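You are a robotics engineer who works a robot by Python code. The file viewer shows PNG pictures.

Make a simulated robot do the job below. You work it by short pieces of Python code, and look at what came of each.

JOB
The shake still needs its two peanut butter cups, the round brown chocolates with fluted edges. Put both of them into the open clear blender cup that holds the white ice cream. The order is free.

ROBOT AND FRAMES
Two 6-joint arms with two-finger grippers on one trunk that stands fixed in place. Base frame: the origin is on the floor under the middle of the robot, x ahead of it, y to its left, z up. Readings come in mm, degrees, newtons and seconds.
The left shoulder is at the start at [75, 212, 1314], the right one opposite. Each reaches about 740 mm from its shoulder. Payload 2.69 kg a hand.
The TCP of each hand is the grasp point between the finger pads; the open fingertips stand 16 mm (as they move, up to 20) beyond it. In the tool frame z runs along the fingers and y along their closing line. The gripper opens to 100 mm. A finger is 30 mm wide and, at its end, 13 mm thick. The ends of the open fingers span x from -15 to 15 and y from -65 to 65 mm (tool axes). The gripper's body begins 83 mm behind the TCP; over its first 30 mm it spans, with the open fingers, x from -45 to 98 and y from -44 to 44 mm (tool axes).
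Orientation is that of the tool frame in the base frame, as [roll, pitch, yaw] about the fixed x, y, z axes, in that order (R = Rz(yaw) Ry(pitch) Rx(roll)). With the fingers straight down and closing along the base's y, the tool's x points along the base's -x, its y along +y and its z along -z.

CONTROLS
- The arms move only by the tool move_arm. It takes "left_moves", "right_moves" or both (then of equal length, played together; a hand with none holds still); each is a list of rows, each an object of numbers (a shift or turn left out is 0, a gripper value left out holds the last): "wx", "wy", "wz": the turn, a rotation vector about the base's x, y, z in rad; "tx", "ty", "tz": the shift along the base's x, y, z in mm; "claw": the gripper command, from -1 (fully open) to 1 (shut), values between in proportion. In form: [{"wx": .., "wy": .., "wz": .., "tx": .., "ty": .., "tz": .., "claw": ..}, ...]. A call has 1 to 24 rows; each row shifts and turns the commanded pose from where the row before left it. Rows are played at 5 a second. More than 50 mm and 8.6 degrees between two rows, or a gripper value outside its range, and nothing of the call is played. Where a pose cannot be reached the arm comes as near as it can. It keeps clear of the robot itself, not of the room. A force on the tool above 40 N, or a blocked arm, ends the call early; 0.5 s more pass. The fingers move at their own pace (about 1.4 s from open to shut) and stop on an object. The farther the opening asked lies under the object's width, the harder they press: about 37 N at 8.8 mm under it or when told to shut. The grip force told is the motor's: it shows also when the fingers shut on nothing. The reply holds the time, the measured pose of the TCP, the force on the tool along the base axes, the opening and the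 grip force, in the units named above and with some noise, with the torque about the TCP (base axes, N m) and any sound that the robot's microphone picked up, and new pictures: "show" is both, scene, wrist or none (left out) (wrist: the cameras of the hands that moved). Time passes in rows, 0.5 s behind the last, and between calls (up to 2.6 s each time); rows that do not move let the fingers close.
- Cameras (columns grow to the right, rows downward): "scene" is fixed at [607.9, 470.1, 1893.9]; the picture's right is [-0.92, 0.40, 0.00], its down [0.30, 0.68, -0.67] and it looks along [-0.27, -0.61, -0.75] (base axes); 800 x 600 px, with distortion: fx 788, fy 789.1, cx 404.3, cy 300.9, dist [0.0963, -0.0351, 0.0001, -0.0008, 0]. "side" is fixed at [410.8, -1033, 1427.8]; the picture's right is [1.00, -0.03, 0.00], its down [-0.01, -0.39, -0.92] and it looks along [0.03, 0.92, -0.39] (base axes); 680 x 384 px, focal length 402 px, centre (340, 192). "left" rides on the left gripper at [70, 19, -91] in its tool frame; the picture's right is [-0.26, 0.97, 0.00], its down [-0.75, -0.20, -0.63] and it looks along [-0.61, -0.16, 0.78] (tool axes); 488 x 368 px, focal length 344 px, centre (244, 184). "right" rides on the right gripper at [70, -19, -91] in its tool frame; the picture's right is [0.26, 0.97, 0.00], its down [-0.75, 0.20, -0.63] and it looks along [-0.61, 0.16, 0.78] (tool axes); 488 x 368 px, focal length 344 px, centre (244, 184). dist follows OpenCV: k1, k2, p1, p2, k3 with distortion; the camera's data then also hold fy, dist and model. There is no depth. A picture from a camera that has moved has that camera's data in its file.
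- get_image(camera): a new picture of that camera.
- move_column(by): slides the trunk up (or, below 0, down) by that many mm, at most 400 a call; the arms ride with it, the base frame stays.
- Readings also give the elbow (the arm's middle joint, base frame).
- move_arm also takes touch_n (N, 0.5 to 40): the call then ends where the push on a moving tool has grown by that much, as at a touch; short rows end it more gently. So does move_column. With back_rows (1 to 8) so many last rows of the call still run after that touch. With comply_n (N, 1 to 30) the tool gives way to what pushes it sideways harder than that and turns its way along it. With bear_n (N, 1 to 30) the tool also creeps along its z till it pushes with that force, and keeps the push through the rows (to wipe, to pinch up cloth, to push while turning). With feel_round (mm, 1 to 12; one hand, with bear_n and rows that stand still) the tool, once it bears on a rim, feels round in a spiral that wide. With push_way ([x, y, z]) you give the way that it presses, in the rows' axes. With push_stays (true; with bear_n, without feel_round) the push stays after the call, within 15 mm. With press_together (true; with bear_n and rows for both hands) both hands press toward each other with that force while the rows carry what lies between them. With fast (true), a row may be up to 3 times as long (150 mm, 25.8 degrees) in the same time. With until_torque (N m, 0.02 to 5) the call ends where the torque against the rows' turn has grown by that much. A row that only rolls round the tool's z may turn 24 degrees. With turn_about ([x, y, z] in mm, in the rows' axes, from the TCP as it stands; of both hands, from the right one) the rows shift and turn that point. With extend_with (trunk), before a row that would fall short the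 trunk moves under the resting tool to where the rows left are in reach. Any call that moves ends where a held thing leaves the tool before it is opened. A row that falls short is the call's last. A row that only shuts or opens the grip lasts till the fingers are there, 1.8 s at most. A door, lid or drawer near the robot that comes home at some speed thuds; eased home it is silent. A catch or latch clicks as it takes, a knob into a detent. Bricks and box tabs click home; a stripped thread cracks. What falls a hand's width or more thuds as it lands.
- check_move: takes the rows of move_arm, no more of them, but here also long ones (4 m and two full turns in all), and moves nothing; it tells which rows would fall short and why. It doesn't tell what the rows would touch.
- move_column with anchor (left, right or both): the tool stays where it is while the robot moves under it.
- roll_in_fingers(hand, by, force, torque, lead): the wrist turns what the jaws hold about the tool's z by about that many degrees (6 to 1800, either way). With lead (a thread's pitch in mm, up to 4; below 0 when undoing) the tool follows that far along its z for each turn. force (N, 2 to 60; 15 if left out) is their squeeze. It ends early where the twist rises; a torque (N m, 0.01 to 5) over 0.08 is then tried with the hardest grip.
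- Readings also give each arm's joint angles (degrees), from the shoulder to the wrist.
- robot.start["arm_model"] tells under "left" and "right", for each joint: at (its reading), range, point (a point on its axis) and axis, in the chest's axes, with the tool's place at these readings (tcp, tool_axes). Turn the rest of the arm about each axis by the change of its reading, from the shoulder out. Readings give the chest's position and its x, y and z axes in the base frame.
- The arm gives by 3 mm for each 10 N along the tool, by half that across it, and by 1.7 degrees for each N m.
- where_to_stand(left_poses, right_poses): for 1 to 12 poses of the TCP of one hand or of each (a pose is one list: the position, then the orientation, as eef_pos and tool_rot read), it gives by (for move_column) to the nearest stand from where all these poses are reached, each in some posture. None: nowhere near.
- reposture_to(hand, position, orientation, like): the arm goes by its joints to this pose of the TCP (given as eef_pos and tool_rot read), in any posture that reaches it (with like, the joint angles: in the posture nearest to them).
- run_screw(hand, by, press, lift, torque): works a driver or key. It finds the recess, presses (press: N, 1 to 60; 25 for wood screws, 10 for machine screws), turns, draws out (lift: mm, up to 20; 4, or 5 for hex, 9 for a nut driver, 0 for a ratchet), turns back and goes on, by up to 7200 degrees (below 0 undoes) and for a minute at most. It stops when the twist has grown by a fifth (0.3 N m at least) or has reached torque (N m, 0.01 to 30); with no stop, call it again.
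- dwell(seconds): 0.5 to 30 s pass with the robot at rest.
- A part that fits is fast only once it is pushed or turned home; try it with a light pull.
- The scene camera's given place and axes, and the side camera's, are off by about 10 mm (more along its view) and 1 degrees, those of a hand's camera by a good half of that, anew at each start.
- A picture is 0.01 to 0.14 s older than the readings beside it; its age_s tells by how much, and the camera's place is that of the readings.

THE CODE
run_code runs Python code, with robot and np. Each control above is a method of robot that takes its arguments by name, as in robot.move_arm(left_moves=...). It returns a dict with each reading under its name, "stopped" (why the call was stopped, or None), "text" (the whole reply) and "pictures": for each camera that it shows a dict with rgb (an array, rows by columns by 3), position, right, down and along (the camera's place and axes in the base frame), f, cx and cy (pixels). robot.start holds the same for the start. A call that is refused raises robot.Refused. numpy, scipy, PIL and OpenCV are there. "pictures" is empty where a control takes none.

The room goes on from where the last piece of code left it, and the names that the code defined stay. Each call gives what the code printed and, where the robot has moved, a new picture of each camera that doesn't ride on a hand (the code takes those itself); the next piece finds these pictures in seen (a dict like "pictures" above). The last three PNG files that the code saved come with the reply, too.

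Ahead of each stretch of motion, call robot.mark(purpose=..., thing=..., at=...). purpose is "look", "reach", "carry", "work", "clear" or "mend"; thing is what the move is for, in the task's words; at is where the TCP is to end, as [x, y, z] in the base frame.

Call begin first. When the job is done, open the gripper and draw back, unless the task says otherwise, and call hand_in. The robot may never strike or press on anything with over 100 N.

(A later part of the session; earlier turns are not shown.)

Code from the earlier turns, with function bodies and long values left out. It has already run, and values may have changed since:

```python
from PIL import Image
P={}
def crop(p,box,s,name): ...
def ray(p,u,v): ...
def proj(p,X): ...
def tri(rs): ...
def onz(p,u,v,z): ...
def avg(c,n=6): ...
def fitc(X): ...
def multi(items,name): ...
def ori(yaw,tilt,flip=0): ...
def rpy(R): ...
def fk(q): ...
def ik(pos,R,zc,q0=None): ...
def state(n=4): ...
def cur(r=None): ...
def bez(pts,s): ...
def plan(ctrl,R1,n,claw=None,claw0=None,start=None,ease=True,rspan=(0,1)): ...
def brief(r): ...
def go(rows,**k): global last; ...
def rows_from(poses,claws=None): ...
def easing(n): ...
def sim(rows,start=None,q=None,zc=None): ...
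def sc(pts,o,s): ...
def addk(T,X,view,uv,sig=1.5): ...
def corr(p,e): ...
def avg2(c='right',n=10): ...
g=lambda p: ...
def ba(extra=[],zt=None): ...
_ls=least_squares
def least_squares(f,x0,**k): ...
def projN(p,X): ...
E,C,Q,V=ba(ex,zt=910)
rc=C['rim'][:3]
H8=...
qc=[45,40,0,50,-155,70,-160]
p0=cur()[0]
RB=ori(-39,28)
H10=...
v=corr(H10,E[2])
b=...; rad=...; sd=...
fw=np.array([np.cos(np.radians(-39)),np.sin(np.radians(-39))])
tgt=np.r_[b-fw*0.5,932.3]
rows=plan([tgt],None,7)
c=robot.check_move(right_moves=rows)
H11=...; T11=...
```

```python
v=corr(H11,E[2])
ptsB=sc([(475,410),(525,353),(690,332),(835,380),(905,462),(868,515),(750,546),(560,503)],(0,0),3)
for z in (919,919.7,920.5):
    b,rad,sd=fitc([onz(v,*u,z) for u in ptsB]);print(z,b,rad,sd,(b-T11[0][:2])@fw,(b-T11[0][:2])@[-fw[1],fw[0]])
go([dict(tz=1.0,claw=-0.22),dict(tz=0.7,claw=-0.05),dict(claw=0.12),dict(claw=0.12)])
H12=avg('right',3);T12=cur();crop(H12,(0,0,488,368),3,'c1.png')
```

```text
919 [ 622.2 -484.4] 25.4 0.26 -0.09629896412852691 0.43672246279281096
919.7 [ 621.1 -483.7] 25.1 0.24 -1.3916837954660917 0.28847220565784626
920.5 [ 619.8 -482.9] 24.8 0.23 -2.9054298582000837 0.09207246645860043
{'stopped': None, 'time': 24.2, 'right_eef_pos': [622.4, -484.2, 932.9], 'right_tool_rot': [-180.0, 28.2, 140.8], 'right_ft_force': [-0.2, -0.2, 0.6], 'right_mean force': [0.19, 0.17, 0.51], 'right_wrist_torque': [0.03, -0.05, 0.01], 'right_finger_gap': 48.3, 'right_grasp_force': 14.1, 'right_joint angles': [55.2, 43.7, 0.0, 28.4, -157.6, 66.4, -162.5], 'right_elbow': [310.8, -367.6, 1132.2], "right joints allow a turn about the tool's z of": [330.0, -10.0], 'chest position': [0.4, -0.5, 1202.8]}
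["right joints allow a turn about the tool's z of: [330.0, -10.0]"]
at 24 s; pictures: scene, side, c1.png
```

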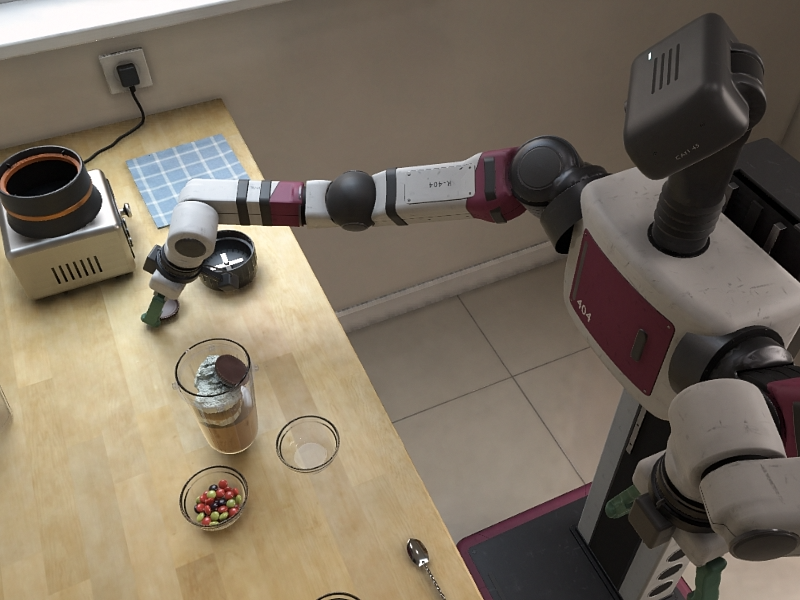

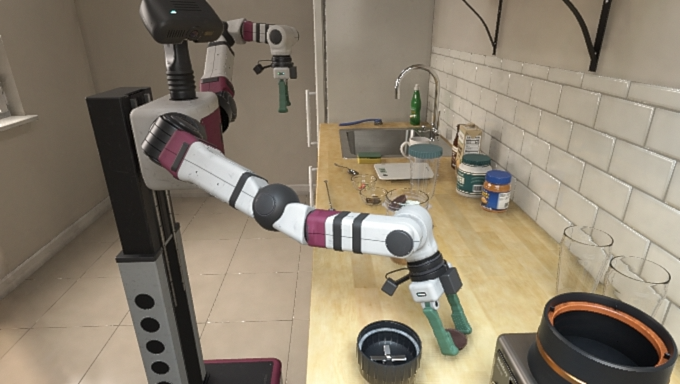

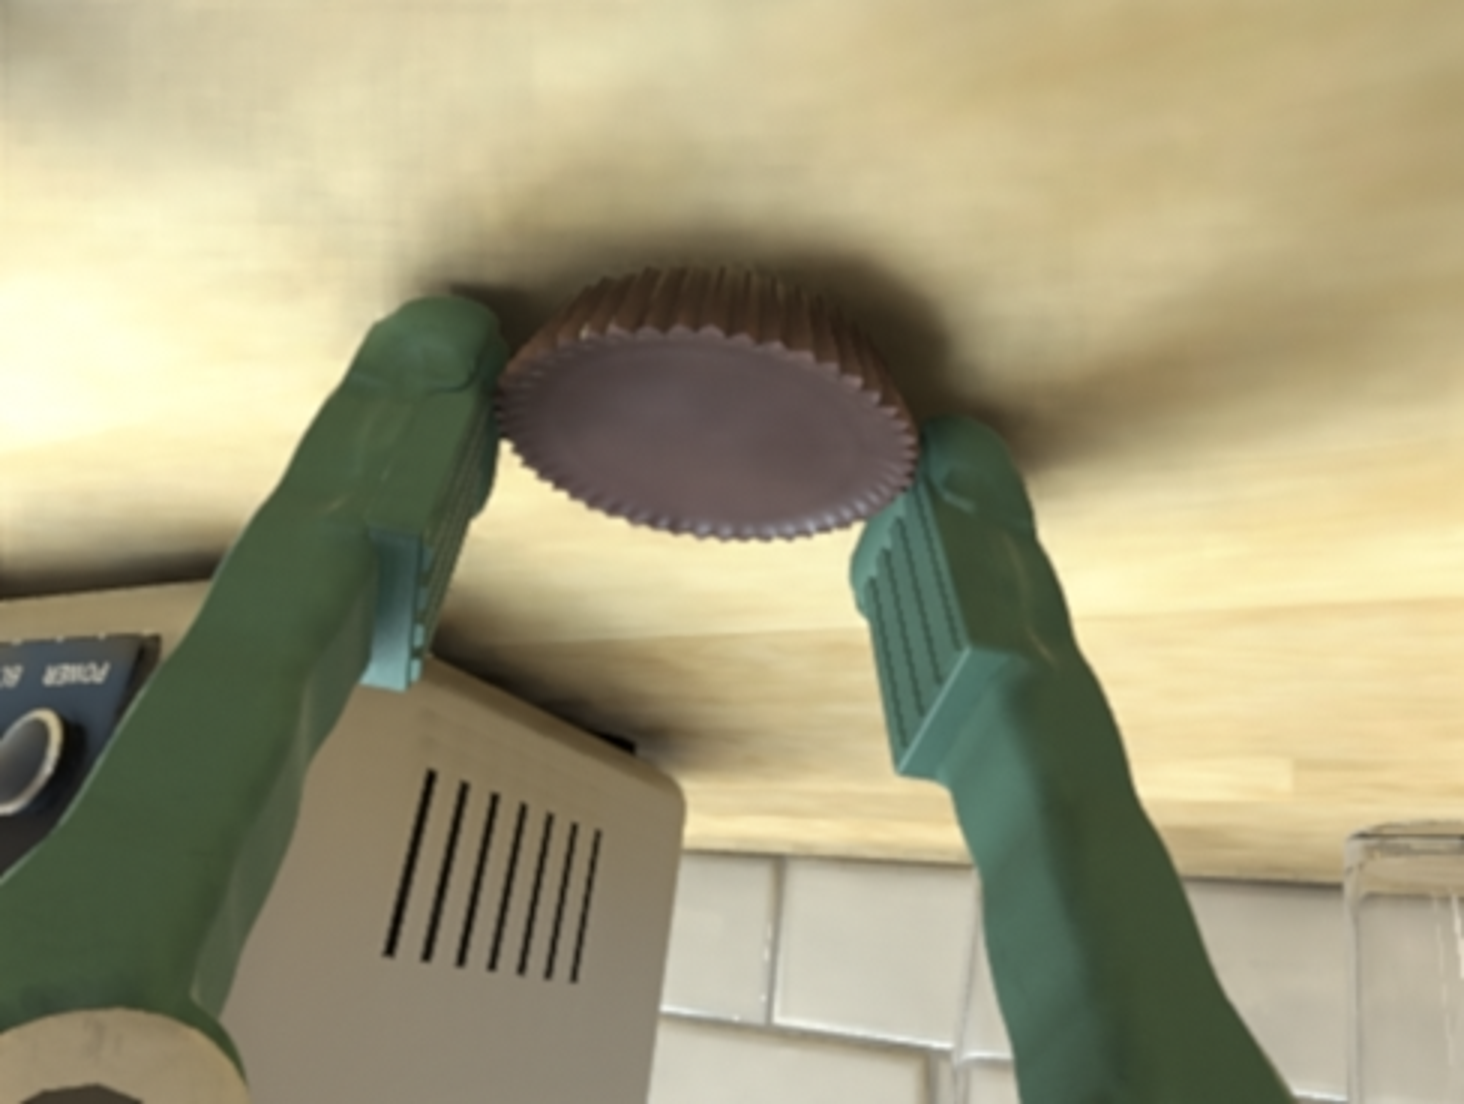

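```python
robot.mark(purpose='carry',thing='second peanut butter cup into the blender cup',at=[609,-203,1100])
last=robot.move_column(by=110);brief(last)
H13=avg('right',3);T13=cur();crop(H13,(0,0,488,368),2,'c1.png')
S13={c:avg(c) for c in ['scene','side']}
multi([(S13['side'],(365,165,445,275),8),(S13['scene'],(165,320,275,445),7)],'c2.png')
def fitdisc(obs,x0):
    def f(x):
        n=np.array([x[3],x[4],1]);n/=np.linalg.norm(n);r=[]
        for v,uv in obs:
            for u in uv:
                o,d=ray(v,*u);X=o+d*((x[:3]-o)@n)/(d@n);r.append(np.linalg.norm(X-x[:3])-25)
        return r
    s=_ls(f,x0);n=np.array([s.x[3],s.x[4],1]);n/=np.linalg.norm(n);return s.x[:3],n,np.std(s.fun)
cA,nA,e=fitdisc([(V['scene'],sc([(355,305),(380,258),(435,241),(510,270),(575,340),(575,420),(510,455),(440,435),(375,370)],(165,320),7)),
(corr(H8,E[2]),sc([(547,215),(575,120),(620,62),(790,10),(930,105),(968,200),(940,310),(870,378),(750,416),(630,378),(570,300)],(0,0),3))],[565,-198,1060,-.6,0])
print((cA-rc).round(1),nA.round(2),e)
print('rim now',fitc([onz(V['scene'],*u,rc[2]) for u in sc([(77,365),(115,260),(230,168),(380,132),(520,175),(591,298),(555,410),(440,500),(300,534),(160,497)],(165,320),7)]),rc)
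```

```text
{'stopped': None, 'time': 26.1, 'right_eef_pos': [623.2, -485.2, 1041.9], 'right_tool_rot': [-179.9, 28.2, 140.9], 'right_ft_force': [0.2, 0.9, -0.2], 'right_wrist_torque': [0.01, 0.01, -0.02], 'right_finger_gap': 48.3, 'right_grasp_force': 13.6, 'right_joint angles': [55.2, 43.7, 0.0, 28.4, -157.6, 66.4, -162.5], 'right_elbow': [309.6, -371.9, 1239.9], 'chest position': [1.5, 0.6, 1313.6]}
[-23.1   4.  -15.1] [-0.64  0.11  0.76] 0.6871477326154184
rim now (array([ 586.8, -200.6]), np.float64(47.1), np.float64(0.4)) [ 587.05939266 -200.8246357  1074.43820181]
at 26 s; pictures: scene, side, c1.png, c2.png
```

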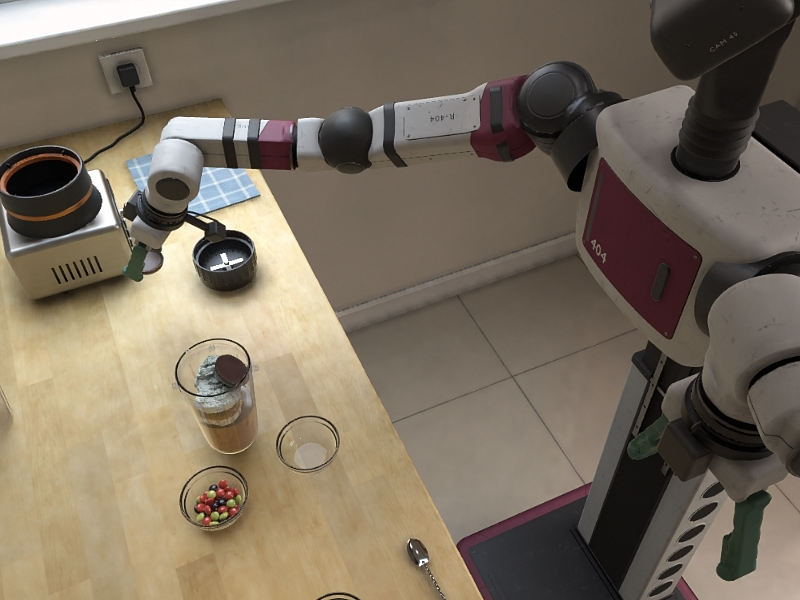

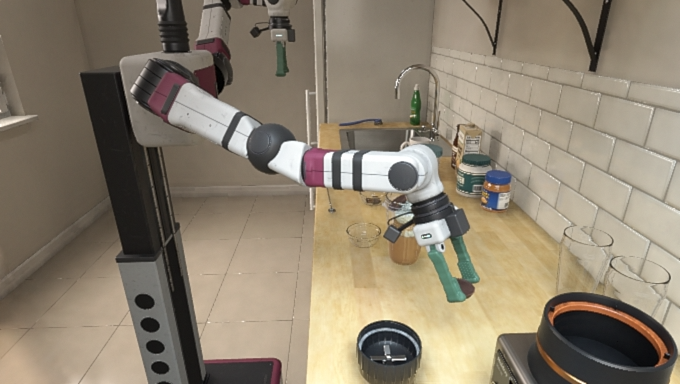

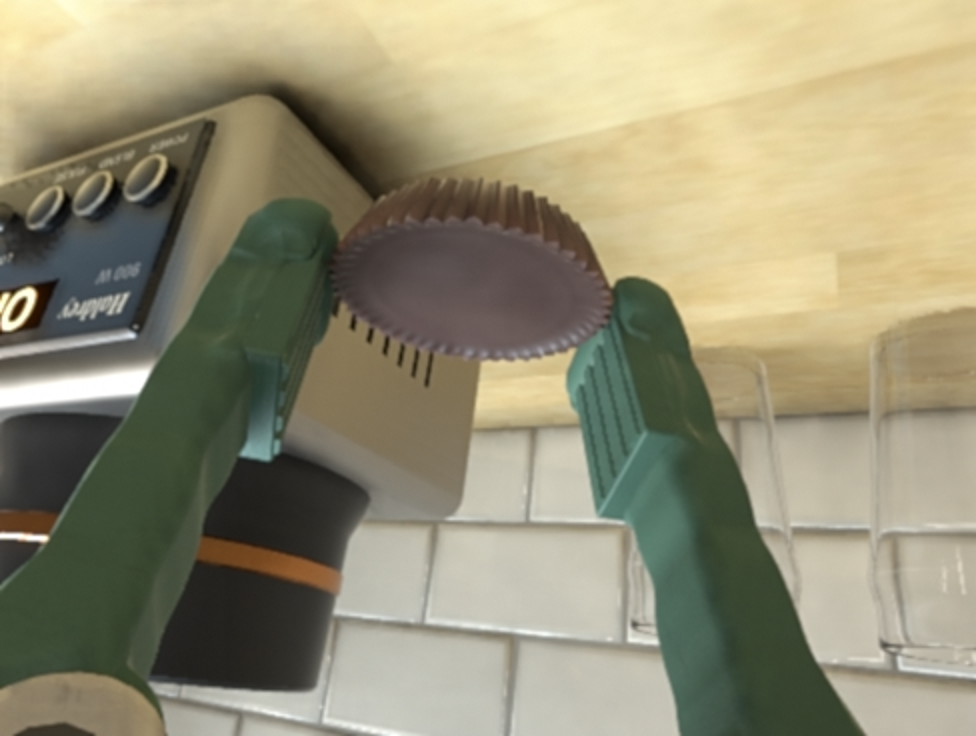

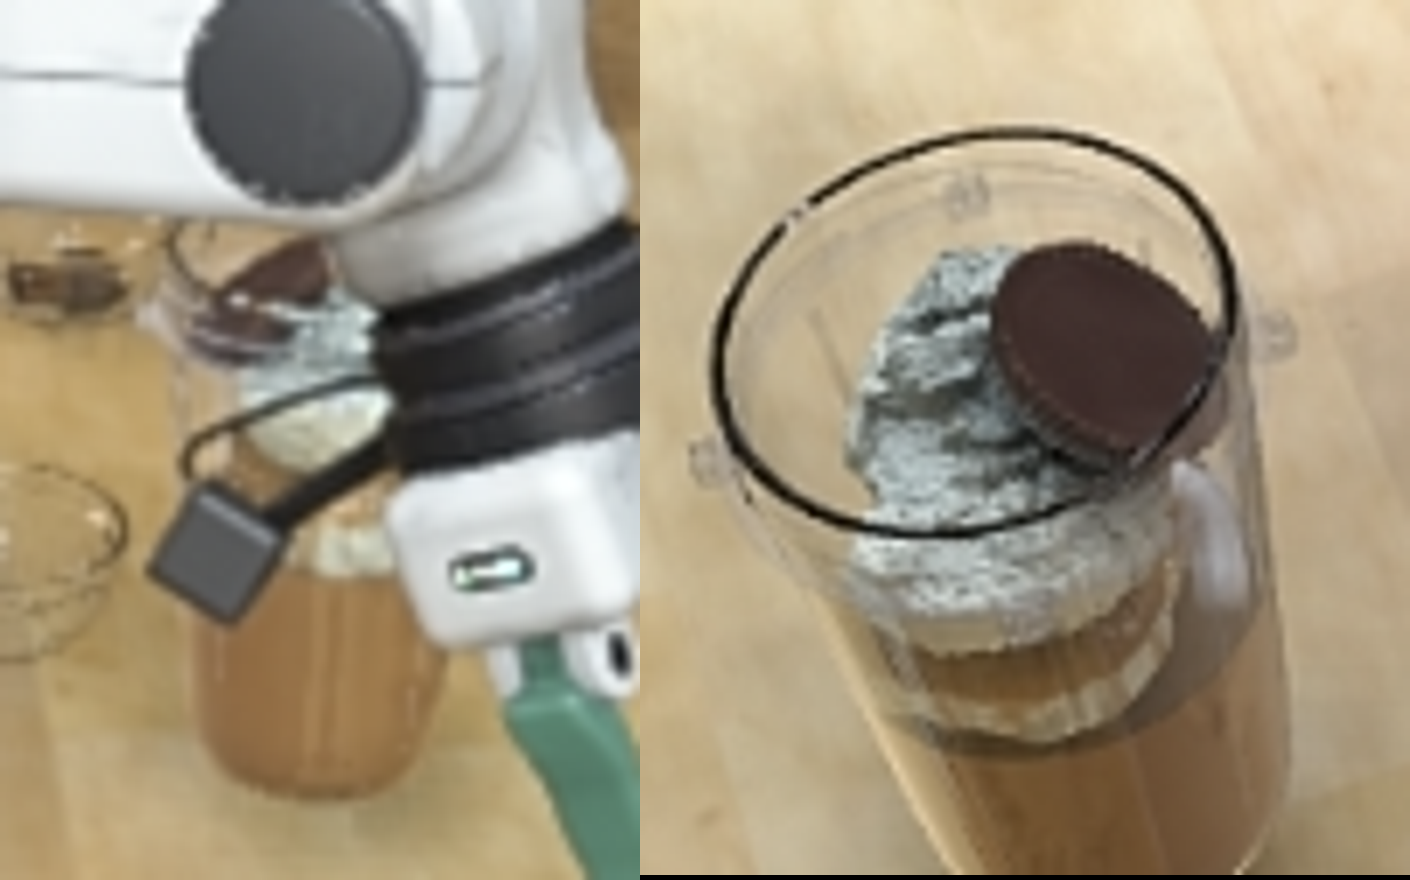

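```python
RC2=ori(-20,5)
f2=np.array([np.cos(np.radians(-20)),np.sin(np.radians(-20)),0])
cBt=np.array([7.4,1.0,10.8])
tB=rc+f2*19-RC2@cBt;tB[2]=1097.8;print(tB)
p0=cur()[0]
hov=tB+[0,0,24]
rows=plan([p0+[-8,40,85],[598,-290,1132],hov],RC2,14,rspan=(0.05,0.97))
sim(rows)
c=robot.check_move(right_moves=rows+[dict(tz=-25)]);print(c['text'])
if 'short' not in c['text']:
    go(rows)
    H14=avg('right',3);T14=cur();crop(H14,(0,0,488,368),3,'c1.png')
    S={c:avg(c,3) for c in ['scene','side']}
    multi([(S['side'],(365,145,455,255),8),(S['scene'],(145,300,265,425),7)],'c2.png')
```

```text
[ 610.61428091 -210.46209167 1097.8       ]
[ 622. -481. 1049.] [ 0.37 -0.3  -0.88] [  54.9   43.8    0.    30.8 -157.8   68.4 -161.7] 0.0 [ 312. -370. 1240.] 8 0.0
[ 621. -474. 1060.] [ 0.36 -0.29 -0.89] [  54.5   44.1    0.    35.  -157.6   72.5 -161. ] 0.0 [ 310. -372. 1239.] 14 0.9
[ 619. -462. 1073.] [ 0.34 -0.27 -0.9 ] [  54.9   44.2    0.    38.4 -157.1   77.5 -161.2] 0.0 [ 311. -371. 1241.] 18 2.1
[ 617. -444. 1087.] [ 0.32 -0.24 -0.91] [  55.5   43.8    0.    42.2 -156.7   83.1 -161.1] 0.0 [ 313. -369. 1242.] 22 2.5
[ 614. -421. 1100.] [ 0.3  -0.22 -0.93] [  56.3   42.9    0.    45.9 -156.6   88.9 -160.8] 0.0 [ 317. -364. 1243.] 26 2.9
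[ 612. -393. 1110.] [ 0.27 -0.19 -0.94] [  57.4   41.2    0.    49.1 -156.8   94.5 -160.3] 0.0 [ 322. -356. 1243.] 30 3.1
[ 609. -363. 1118.] [ 0.24 -0.16 -0.96] [  58.7   38.8    0.    51.4 -157.2   99.4 -159.6] 0.0 [ 329. -345. 1243.] 32 3.2
[ 607. -331. 1122.] [ 0.21 -0.13 -0.97] [  60.3   35.9    0.    52.6 -157.9  103.4 -159. ] 0.0 [ 337. -330. 1244.] 32 3.2
[ 606. -300. 1125.] [ 0.18 -0.1  -0.98] [  62.1   32.9    0.    52.3 -158.7  106.2 -158.6] 0.0 [ 344. -315. 1246.] 31 3.1
[ 606. -272. 1126.] [ 0.15 -0.08 -0.99] [  64.    30.     0.    50.7 -159.5  107.8 -158.4] 0.0 [ 351. -299. 1249.] 28 2.9
[ 607. -248. 1125.] [ 0.12 -0.06 -0.99] [  66.    27.4    0.    48.  -160.1  108.2 -158.6] 0.0 [ 357. -284. 1254.] 24 2.5
[ 608. -230. 1124.] [ 0.1  -0.04 -0.99] [  67.9   25.5    0.    44.6 -160.6  107.8 -158.9] 0.0 [ 362. -272. 1259.] 18 2.1
[ 610. -218. 1123.] [ 0.08 -0.03 -1.  ] [  69.6   24.1    0.    41.3 -160.9  107.  -159.4] 0.0 [ 365. -263. 1265.] 13 1.5
[ 611. -210. 1122.] [ 0.08 -0.03 -1.  ] [  70.1   23.2    0.    40.7 -161.3  106.7 -158.9] 0.0 [ 366. -259. 1266.] 7 0.0
every row is in reach
{'stopped': None, 'time': 29.4, 'right_eef_pos': [609.3, -208.7, 1122.1], 'right_tool_rot': [179.7, 5.1, 159.7], 'right_ft_force': [-0.6, -0.1, -0.4], 'right_wrist_torque': [-0.03, -0.03, -0.01], 'right_finger_gap': 48.3, 'right_grasp_force': 13.4, 'right_joint angles': [69.9, 23.2, 0.0, 41.3, -161.0, 106.9, -158.3], 'right_elbow': [367.7, -259.3, 1264.4], "right joints allow a turn about the tool's z of": [330.0, -10.0], 'chest position': [1.0, 0.8, 1313.6]}
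["right joints allow a turn about the tool's z of: [330.0, -10.0]"]
at 29 s; pictures: scene, side, c1.png, c2.png
```

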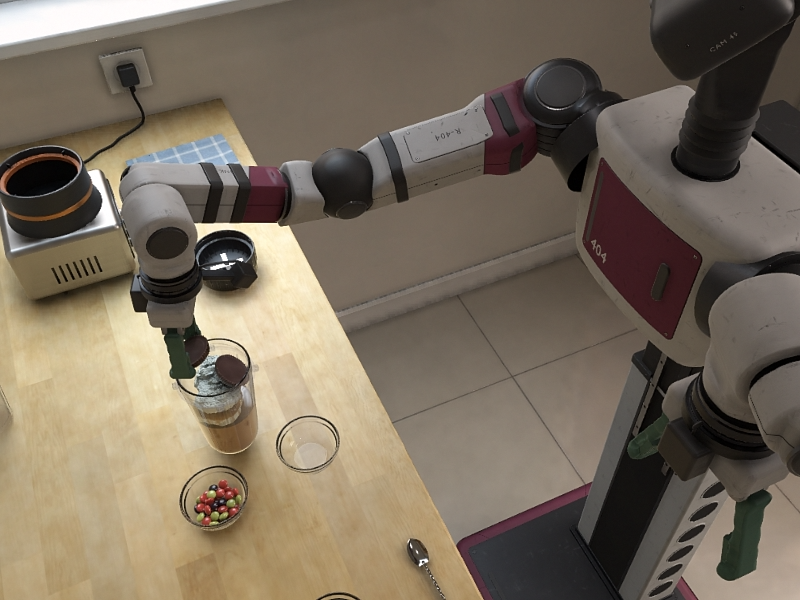

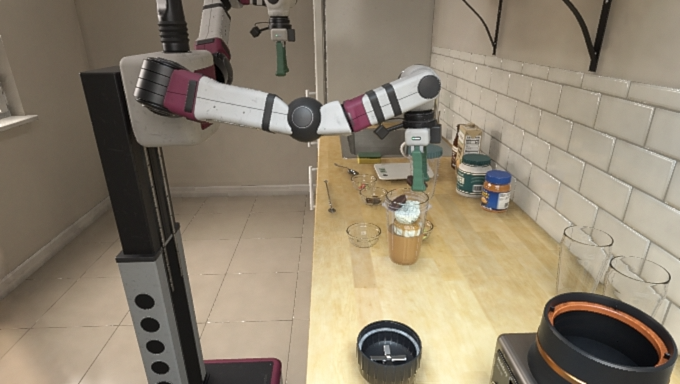

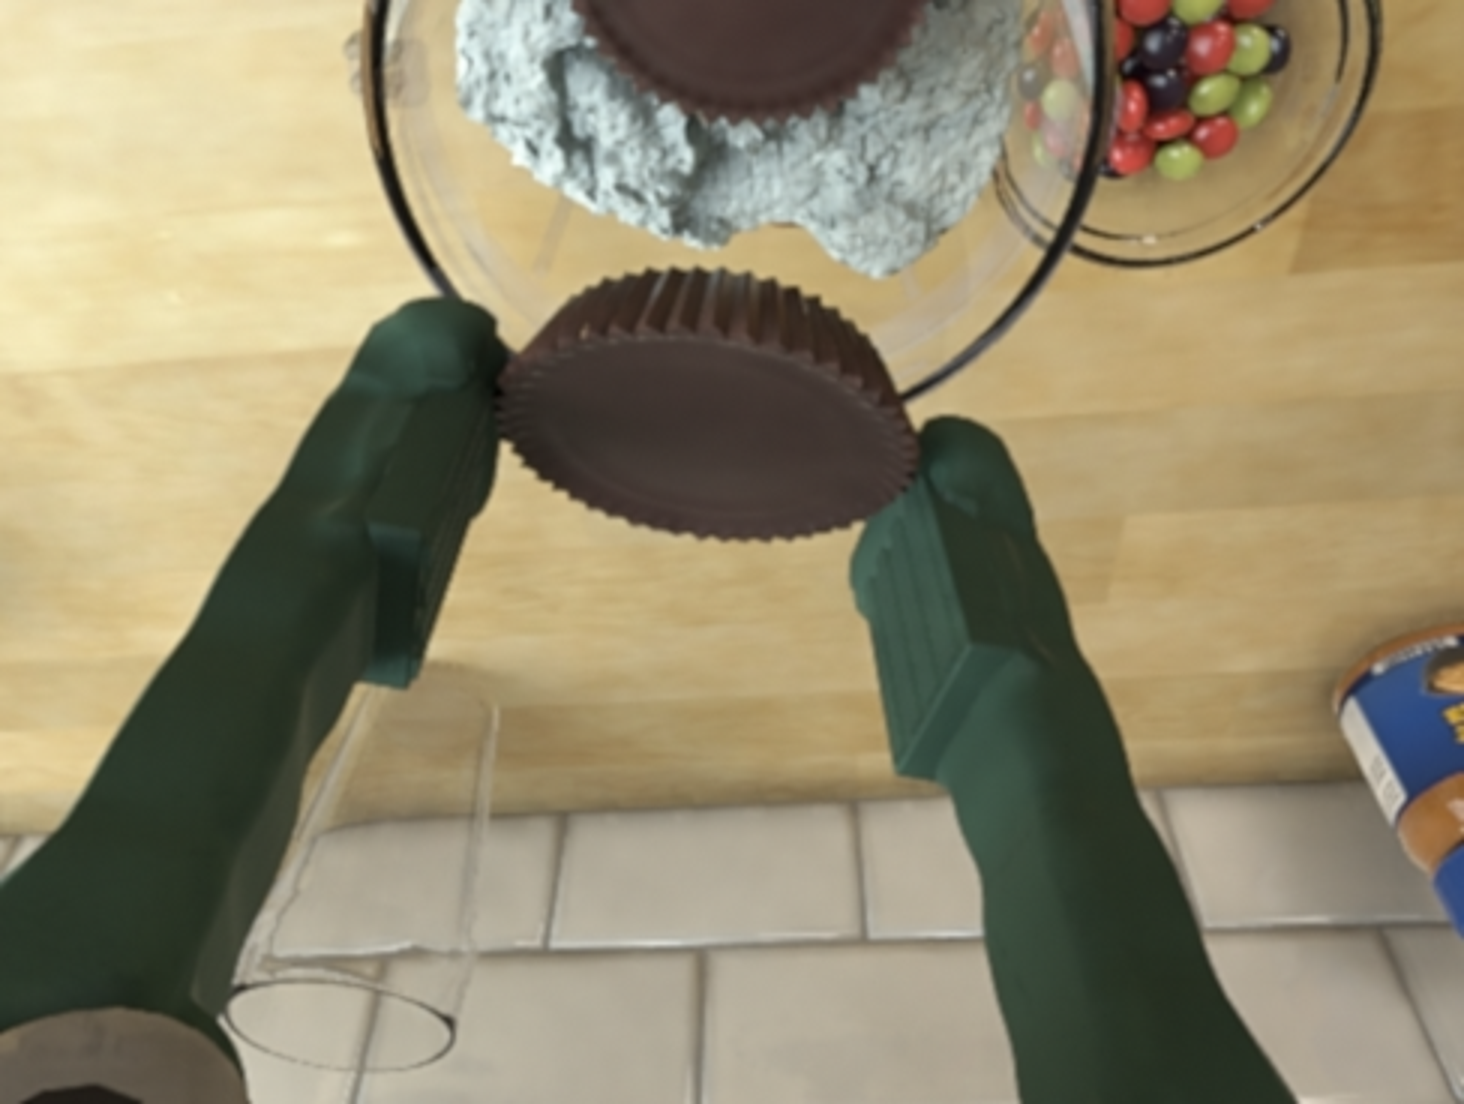

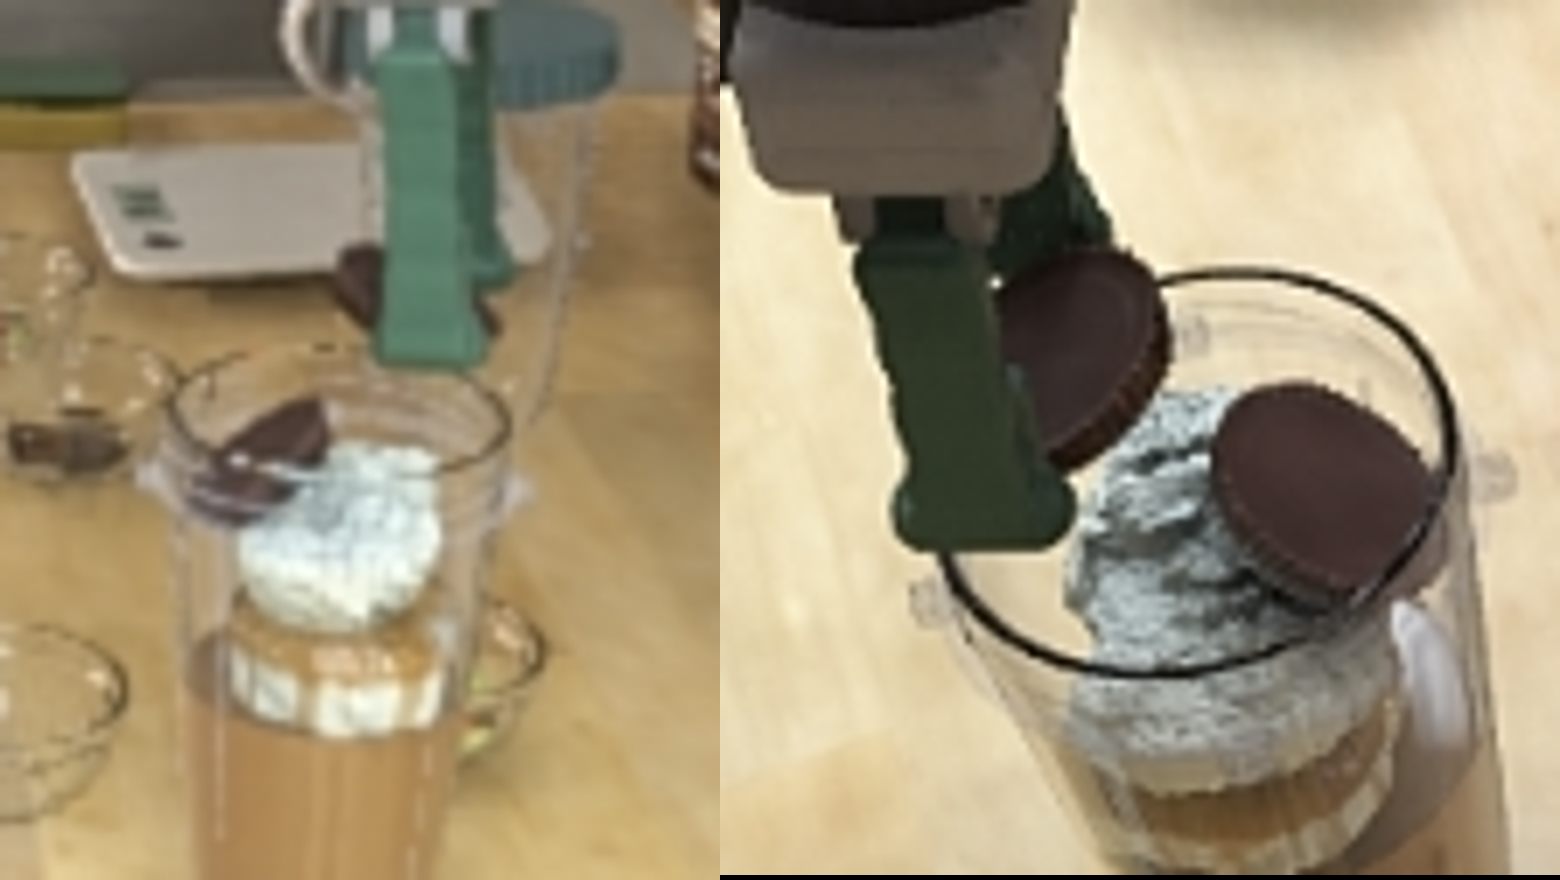

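```python
v=corr(H14,E[2])
rp=sc([(378,10),(377,80),(386,160),(412,235),(445,290),(915,391),(970,353),(1020,302),(1065,235),(1093,160),(1104,80),(1101,10)],(0,0),3)
rr,rad,sd=fitc([onz(v,*u,rc[2]) for u in rp]);print('rim',rr,rad,sd)
cB,nB,e=fitdisc([(v,sc([(493,410),(540,351),(705,326),(850,377),(922,460),(885,512),(765,541),(575,499)],(0,0),3))],[603,-206,1110,.4,-.14])
print('B',cB.round(1),nB.round(2),e,'tool',T14[1].T@(cB-T14[0]))
def ring(c,n,r,dn=0):
    a=np.cross(n,[0,1,0]);a/=np.linalg.norm(a);b=np.cross(n,a);t=np.linspace(0,2*np.pi,90)
    return c-dn*n+r*(np.outer(np.cos(t),a)+np.outer(np.sin(t),b))
rb=ring(cB,nB,25);print('max radius',np.linalg.norm(rb[:,:2]-rr,axis=1).max(),'near edge',((rb[:,:2]-rr)@f2[:2]).min(),'centre',cB[:2]-rr)
print('A edge',(onz(v,745/3,127/3,rc[2]+1)[:2]-rr)@f2[:2],((ring(cA,nA,25)-rc)@f2).max(),((ring(cA,nA,20,10)-rc)@f2).max())
```

```text
rim [ 586.3 -199.1] 46.3 0.18
B [ 606.  -204.3 1111.4] [ 0.37 -0.15  0.92] 0.27086715518001536 tool [ 5.52446446  2.93883587 10.2865596 ]
max radius 43.349325485220795 near edge -2.5654288852508613 centre [19.73376385 -5.20094031]
A edge -4.14362942172096 -3.7664805908314354 -1.2758116912206396
at 29 s; pictures: none, as the robot has not moved
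```

```python
tgt=cur()[0]-f2*1.3+[-0.3,-0.9,0];tgt[2]=1098
r=go(plan([tgt],None,6),touch_n=2.5)
H15=avg('right',2);crop(H15,(0,0,488,368),2,'c1.png')
if r['stopped'] is None and np.linalg.norm(cur()[0]-tgt)<3 and abs(r['right_ft_force'][2])<2:
    robot.mark(purpose='clear',thing='second peanut butter cup',at=[float(x) for x in tgt])
    go([dict(claw=-0.18)])
    H16=avg('right',3);crop(H16,(0,0,488,368),3,'c2.png')
S={c:avg(c,3) for c in ['scene','side']}
multi([(S['side'],(365,155,455,265),8),(S['scene'],(150,310,270,435),7)],'c3.png')
```

```text
{'stopped': None, 'time': 30.9, 'right_eef_pos': [609.3, -209.7, 1098.3], 'right_tool_rot': [179.6, 5.1, 159.7], 'right_ft_force': [-0.2, 0.9, -0.3], 'right_wrist_torque': [-0.03, 0.02, 0.01], 'right_finger_gap': 48.3, 'right_grasp_force': 14.3, 'right_joint angles': [67.0, 22.5, 0.0, 42.1, -161.2, 104.7, -158.3], 'right_elbow': [364.6, -261.1, 1249.1], "right joints allow a turn about the tool's z of": [330.0, -10.0], 'chest position': [1.1, 0.6, 1313.6]}
["right joints allow a turn about the tool's z of: [330.0, -10.0]"]
{'stopped': None, 'time': 31.6, 'right_eef_pos': [609.3, -209.6, 1098.0], 'right_tool_rot': [179.6, 5.1, 159.7], 'right_ft_force': [-0.3, 0.4, -0.5], 'right_mean force': [0.03, 0.29, -0.26], 'right_wrist_torque': [0.01, -0.01, 0.01], 'right_finger_gap': 58.4, 'right_grasp_force': 0.1, 'right_joint angles': [67.1, 22.5, 0.0, 41.9, -161.2, 104.6, -158.3], 'right_elbow': [364.6, -261.1, 1249.1], "right joints allow a turn about the tool's z of": [330.0, -10.0], 'chest position': [0.8, -0.7, 1313.5]}
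["right joints allow a turn about the tool's z of: [330.0, -10.0]"]
at 32 s; pictures: scene, side, c1.png, c2.png, c3.png
```

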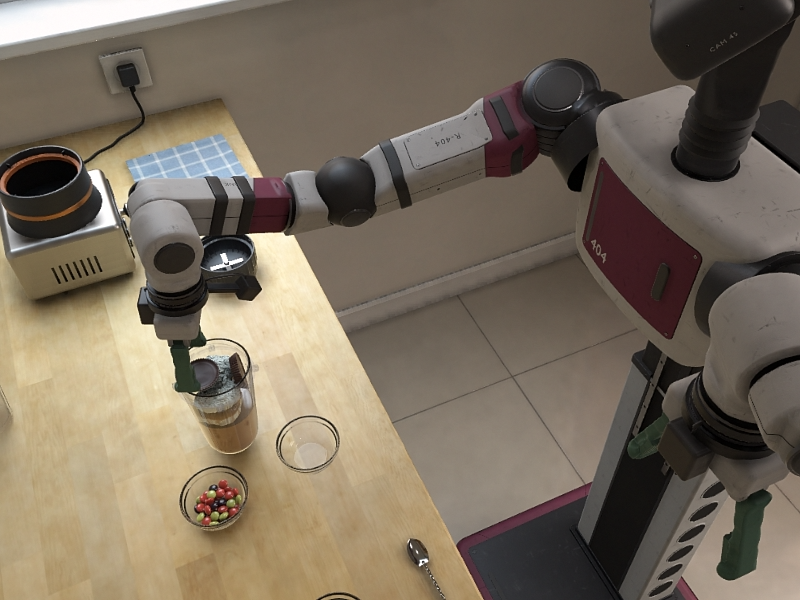

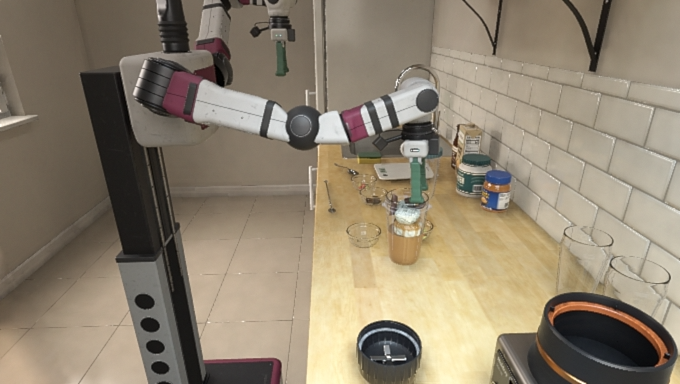

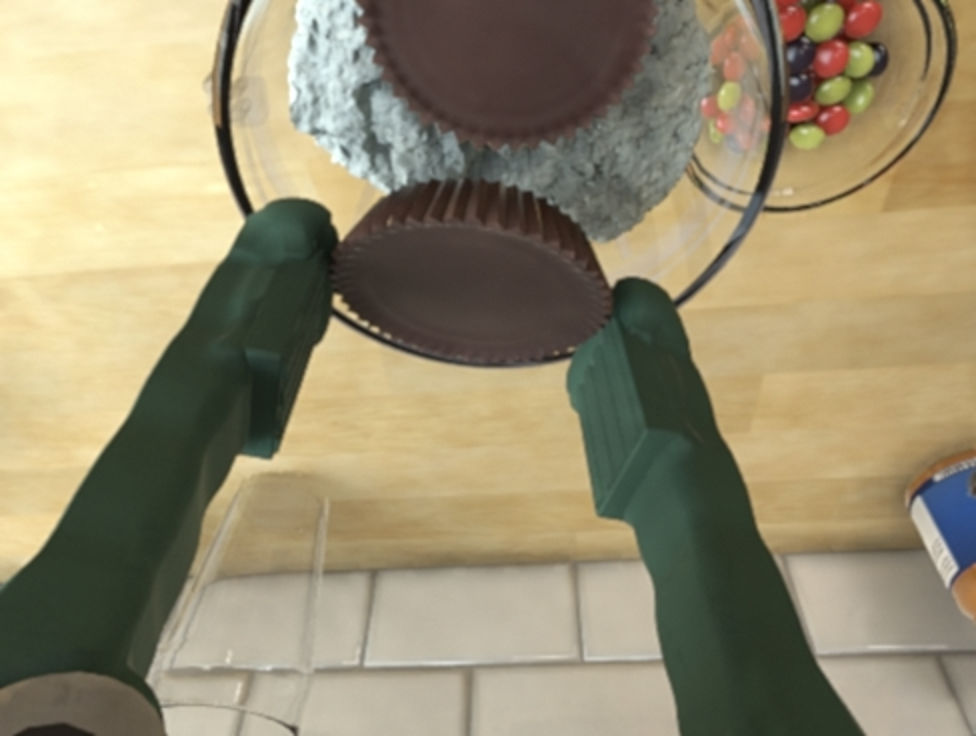

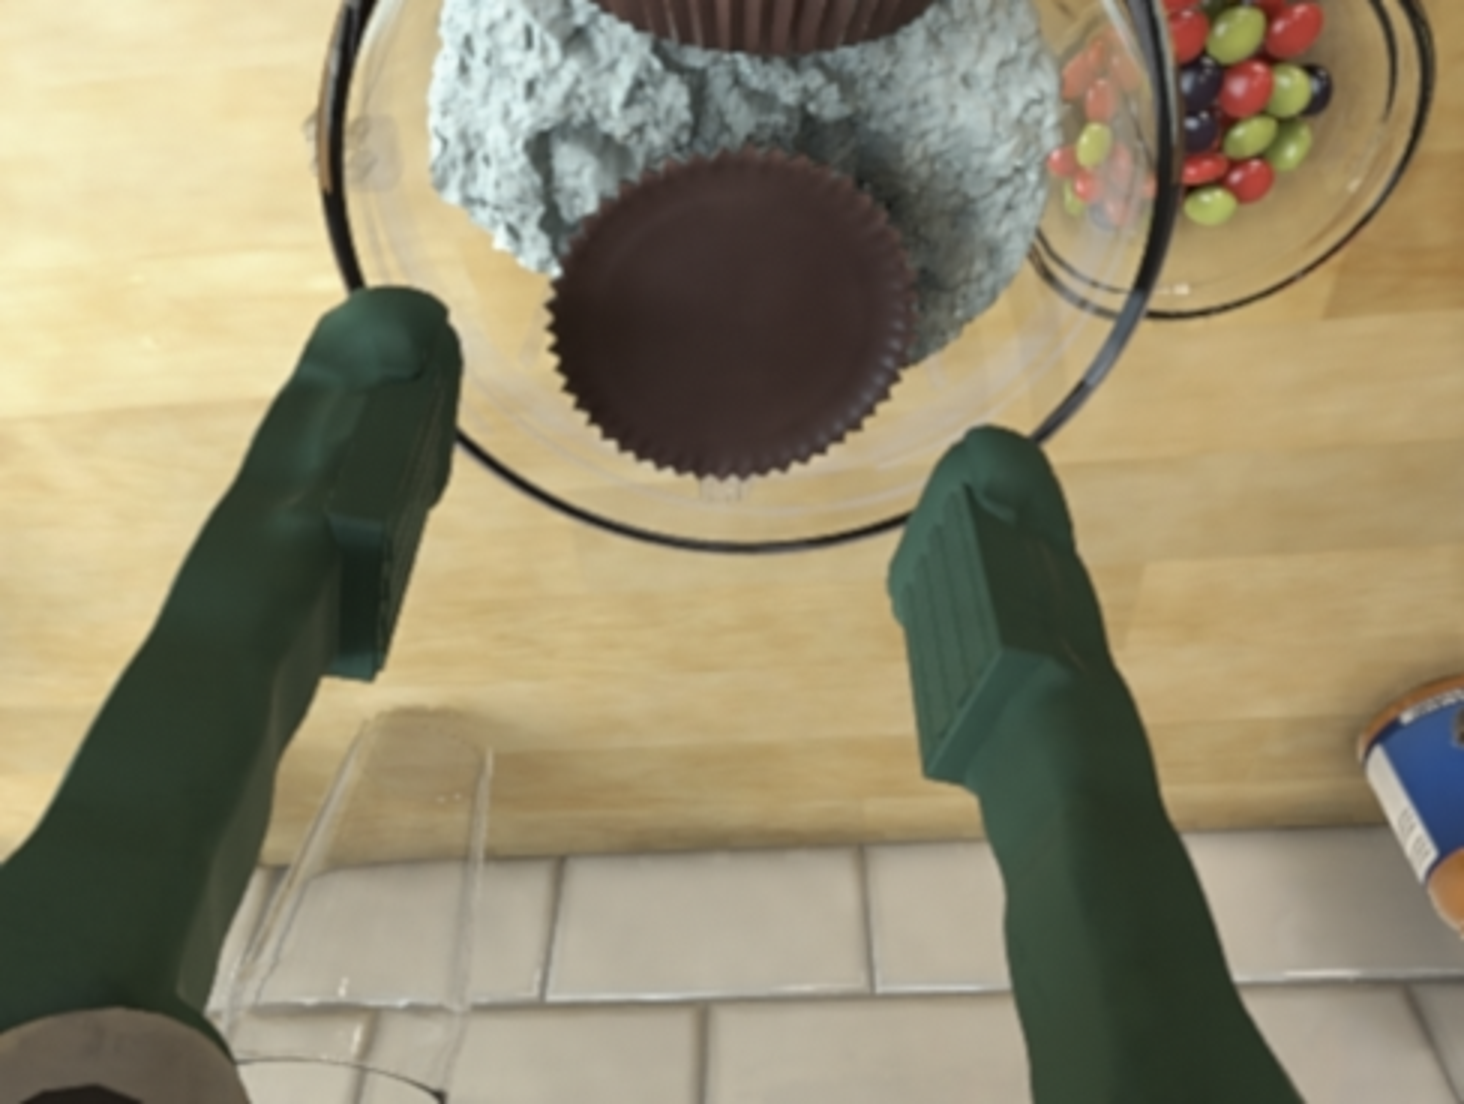

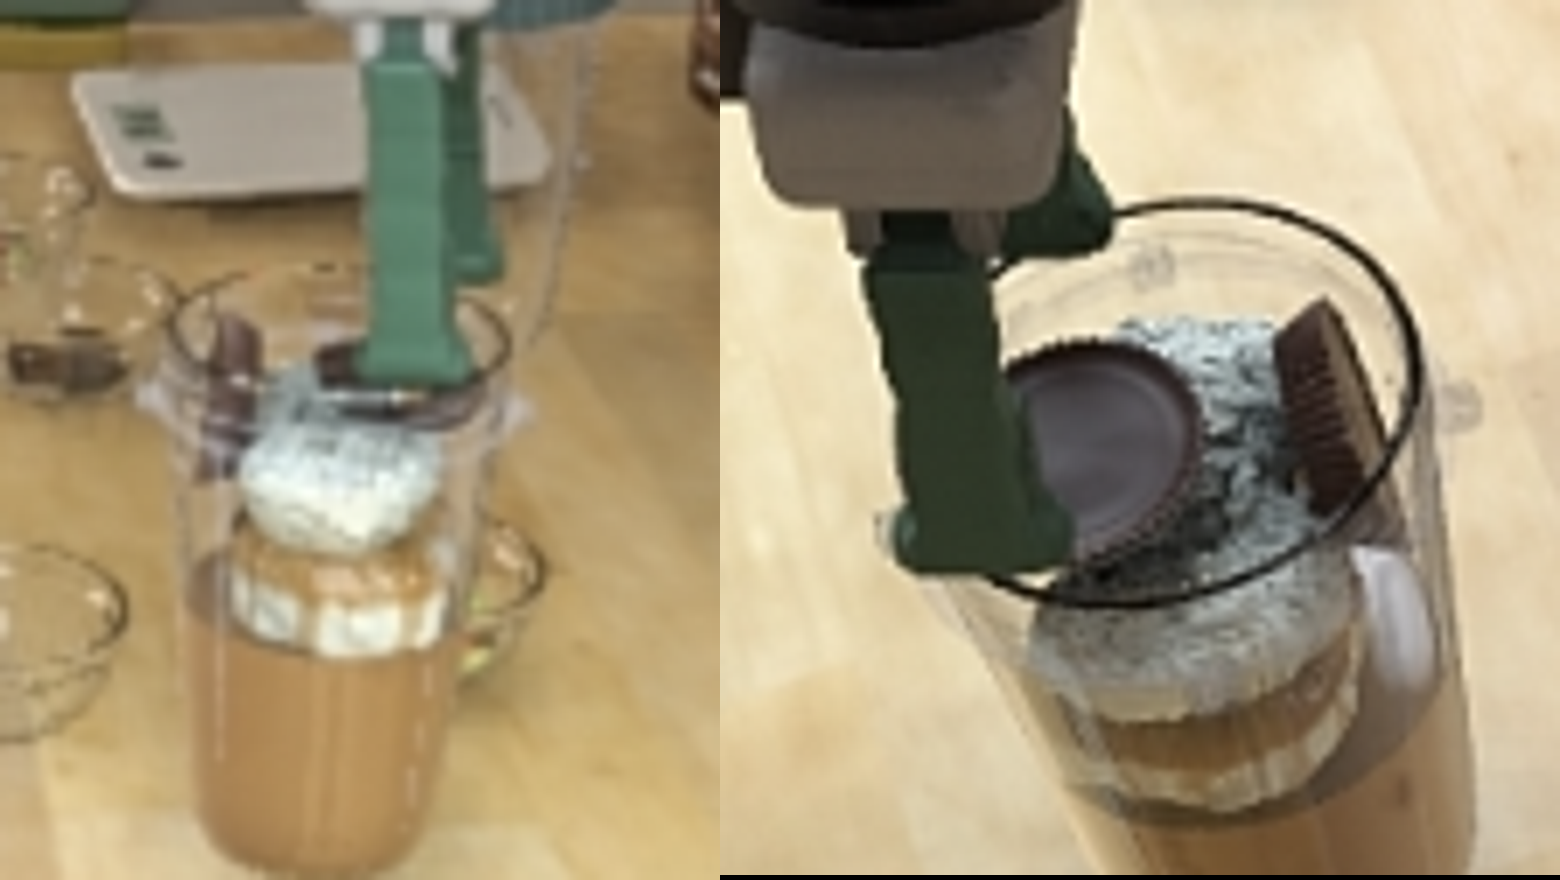

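```python
p0=cur()[0]
for end,y,t in [([525,-310,1165],-8,40),([530,-330,1160],-10,42),([540,-340,1150],-12,42)]:
    rows=plan([p0+[0,0,60],end],ori(y,t),11,claw=-1,claw0=-0.18,rspan=(0.1,0.95))
    c=robot.check_move(right_moves=rows);print(c['text'])
    if 'short' not in c['text']: break
sim(rows)
if 'short' not in c['text']:
    robot.mark(purpose='clear',thing='blender cup',at=end)
    go(rows)
    S={c:avg(c,4) for c in ['scene','side']}
    multi([(S['side'],(365,165,455,275),8),(S['scene'],(160,320,280,445),7)],'c1.png')
    d=np.abs(S['scene']['rgb'].astype(int)-P['scene']['rgb']).max(2);Image.fromarray(np.clip(d*3,0,255).astype(np.uint8)).save('c2.png')
```

```text
every row is in reach
[ 609. -210. 1103.] [ 0.09 -0.02 -1.  ] [  67.5   22.7    0.    41.9 -161.1  105.  -158.3] 0.0 [ 363. -260. 1253.] 5 0.0
[ 608. -211. 1111.] [ 0.09 -0.03 -1.  ] [  67.5   23.1    0.    43.8 -160.9  106.4 -158.2] 0.0 [ 362. -262. 1253.] 8 0.5
[ 606. -214. 1120.] [ 0.16 -0.04 -0.99] [  64.2   23.8    0.    53.6 -160.5  108.8 -157.7] 0.0 [ 356. -270. 1238.] 10 4.1
[ 601. -220. 1131.] [ 0.24 -0.05 -0.97] [  60.5   25.     0.    63.7 -159.8  110.7 -157.6] 0.0 [ 348. -281. 1223.] 13 4.8
[ 593. -229. 1140.] [ 0.32 -0.07 -0.95] [  56.7   26.9    0.    73.7 -158.4  111.7 -157.5] 0.0 [ 338. -295. 1209.] 15 5.3
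[ 583. -241. 1149.] [ 0.4  -0.08 -0.91] [  52.5   29.8    0.    83.2 -156.   111.6 -157.3] 0.0 [ 325. -314. 1197.] 18 5.4
[ 570. -257. 1155.] [ 0.48 -0.09 -0.87] [  48.2   33.7    0.    91.6 -152.5  110.2 -156.7] 0.0 [ 308. -337. 1188.] 21 5.3
[ 556. -273. 1160.] [ 0.55 -0.09 -0.83] [  43.7   38.5    0.    98.6 -148.2  107.3 -155.5] 0.0 [ 288. -362. 1182.] 22 4.8
[ 543. -289. 1163.] [ 0.6  -0.09 -0.79] [  39.3   43.7    0.   104.  -143.8  103.2 -153.9] 0.0 [ 266. -387. 1182.] 21 4.1
[ 532. -302. 1164.] [ 0.64 -0.09 -0.77] [  35.8   48.4    0.   107.4 -140.2   99.3 -152.4] 0.0 [ 247. -408. 1186.] 17 2.6
[ 525. -310. 1165.] [ 0.64 -0.09 -0.77] [  34.5   50.9    0.   108.1 -137.8   98.1 -151.5] 0.0 [ 239. -417. 1191.] 10 0.0
{'stopped': None, 'time': 34.3, 'right_eef_pos': [523.9, -309.8, 1164.6], 'right_tool_rot': [-179.8, 39.7, 172.0], 'right_ft_force': [-0.7, -0.3, -0.7], 'right_wrist_torque': [-0.02, -0.04, -0.02], 'right_finger_gap': 100.2, 'right_grasp_force': 0.0, 'right_joint angles': [34.7, 50.9, 0.0, 108.2, -137.9, 98.5, -151.4], 'right_elbow': [240.0, -416.7, 1189.0], "right joints allow a turn about the tool's z of": [320.0, -20.0], 'chest position': [0.9, -0.7, 1313.5]}
["right joints allow a turn about the tool's z of: [320.0, -20.0]"]
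at 34 s; pictures: scene, side, c1.png, c2.png
```

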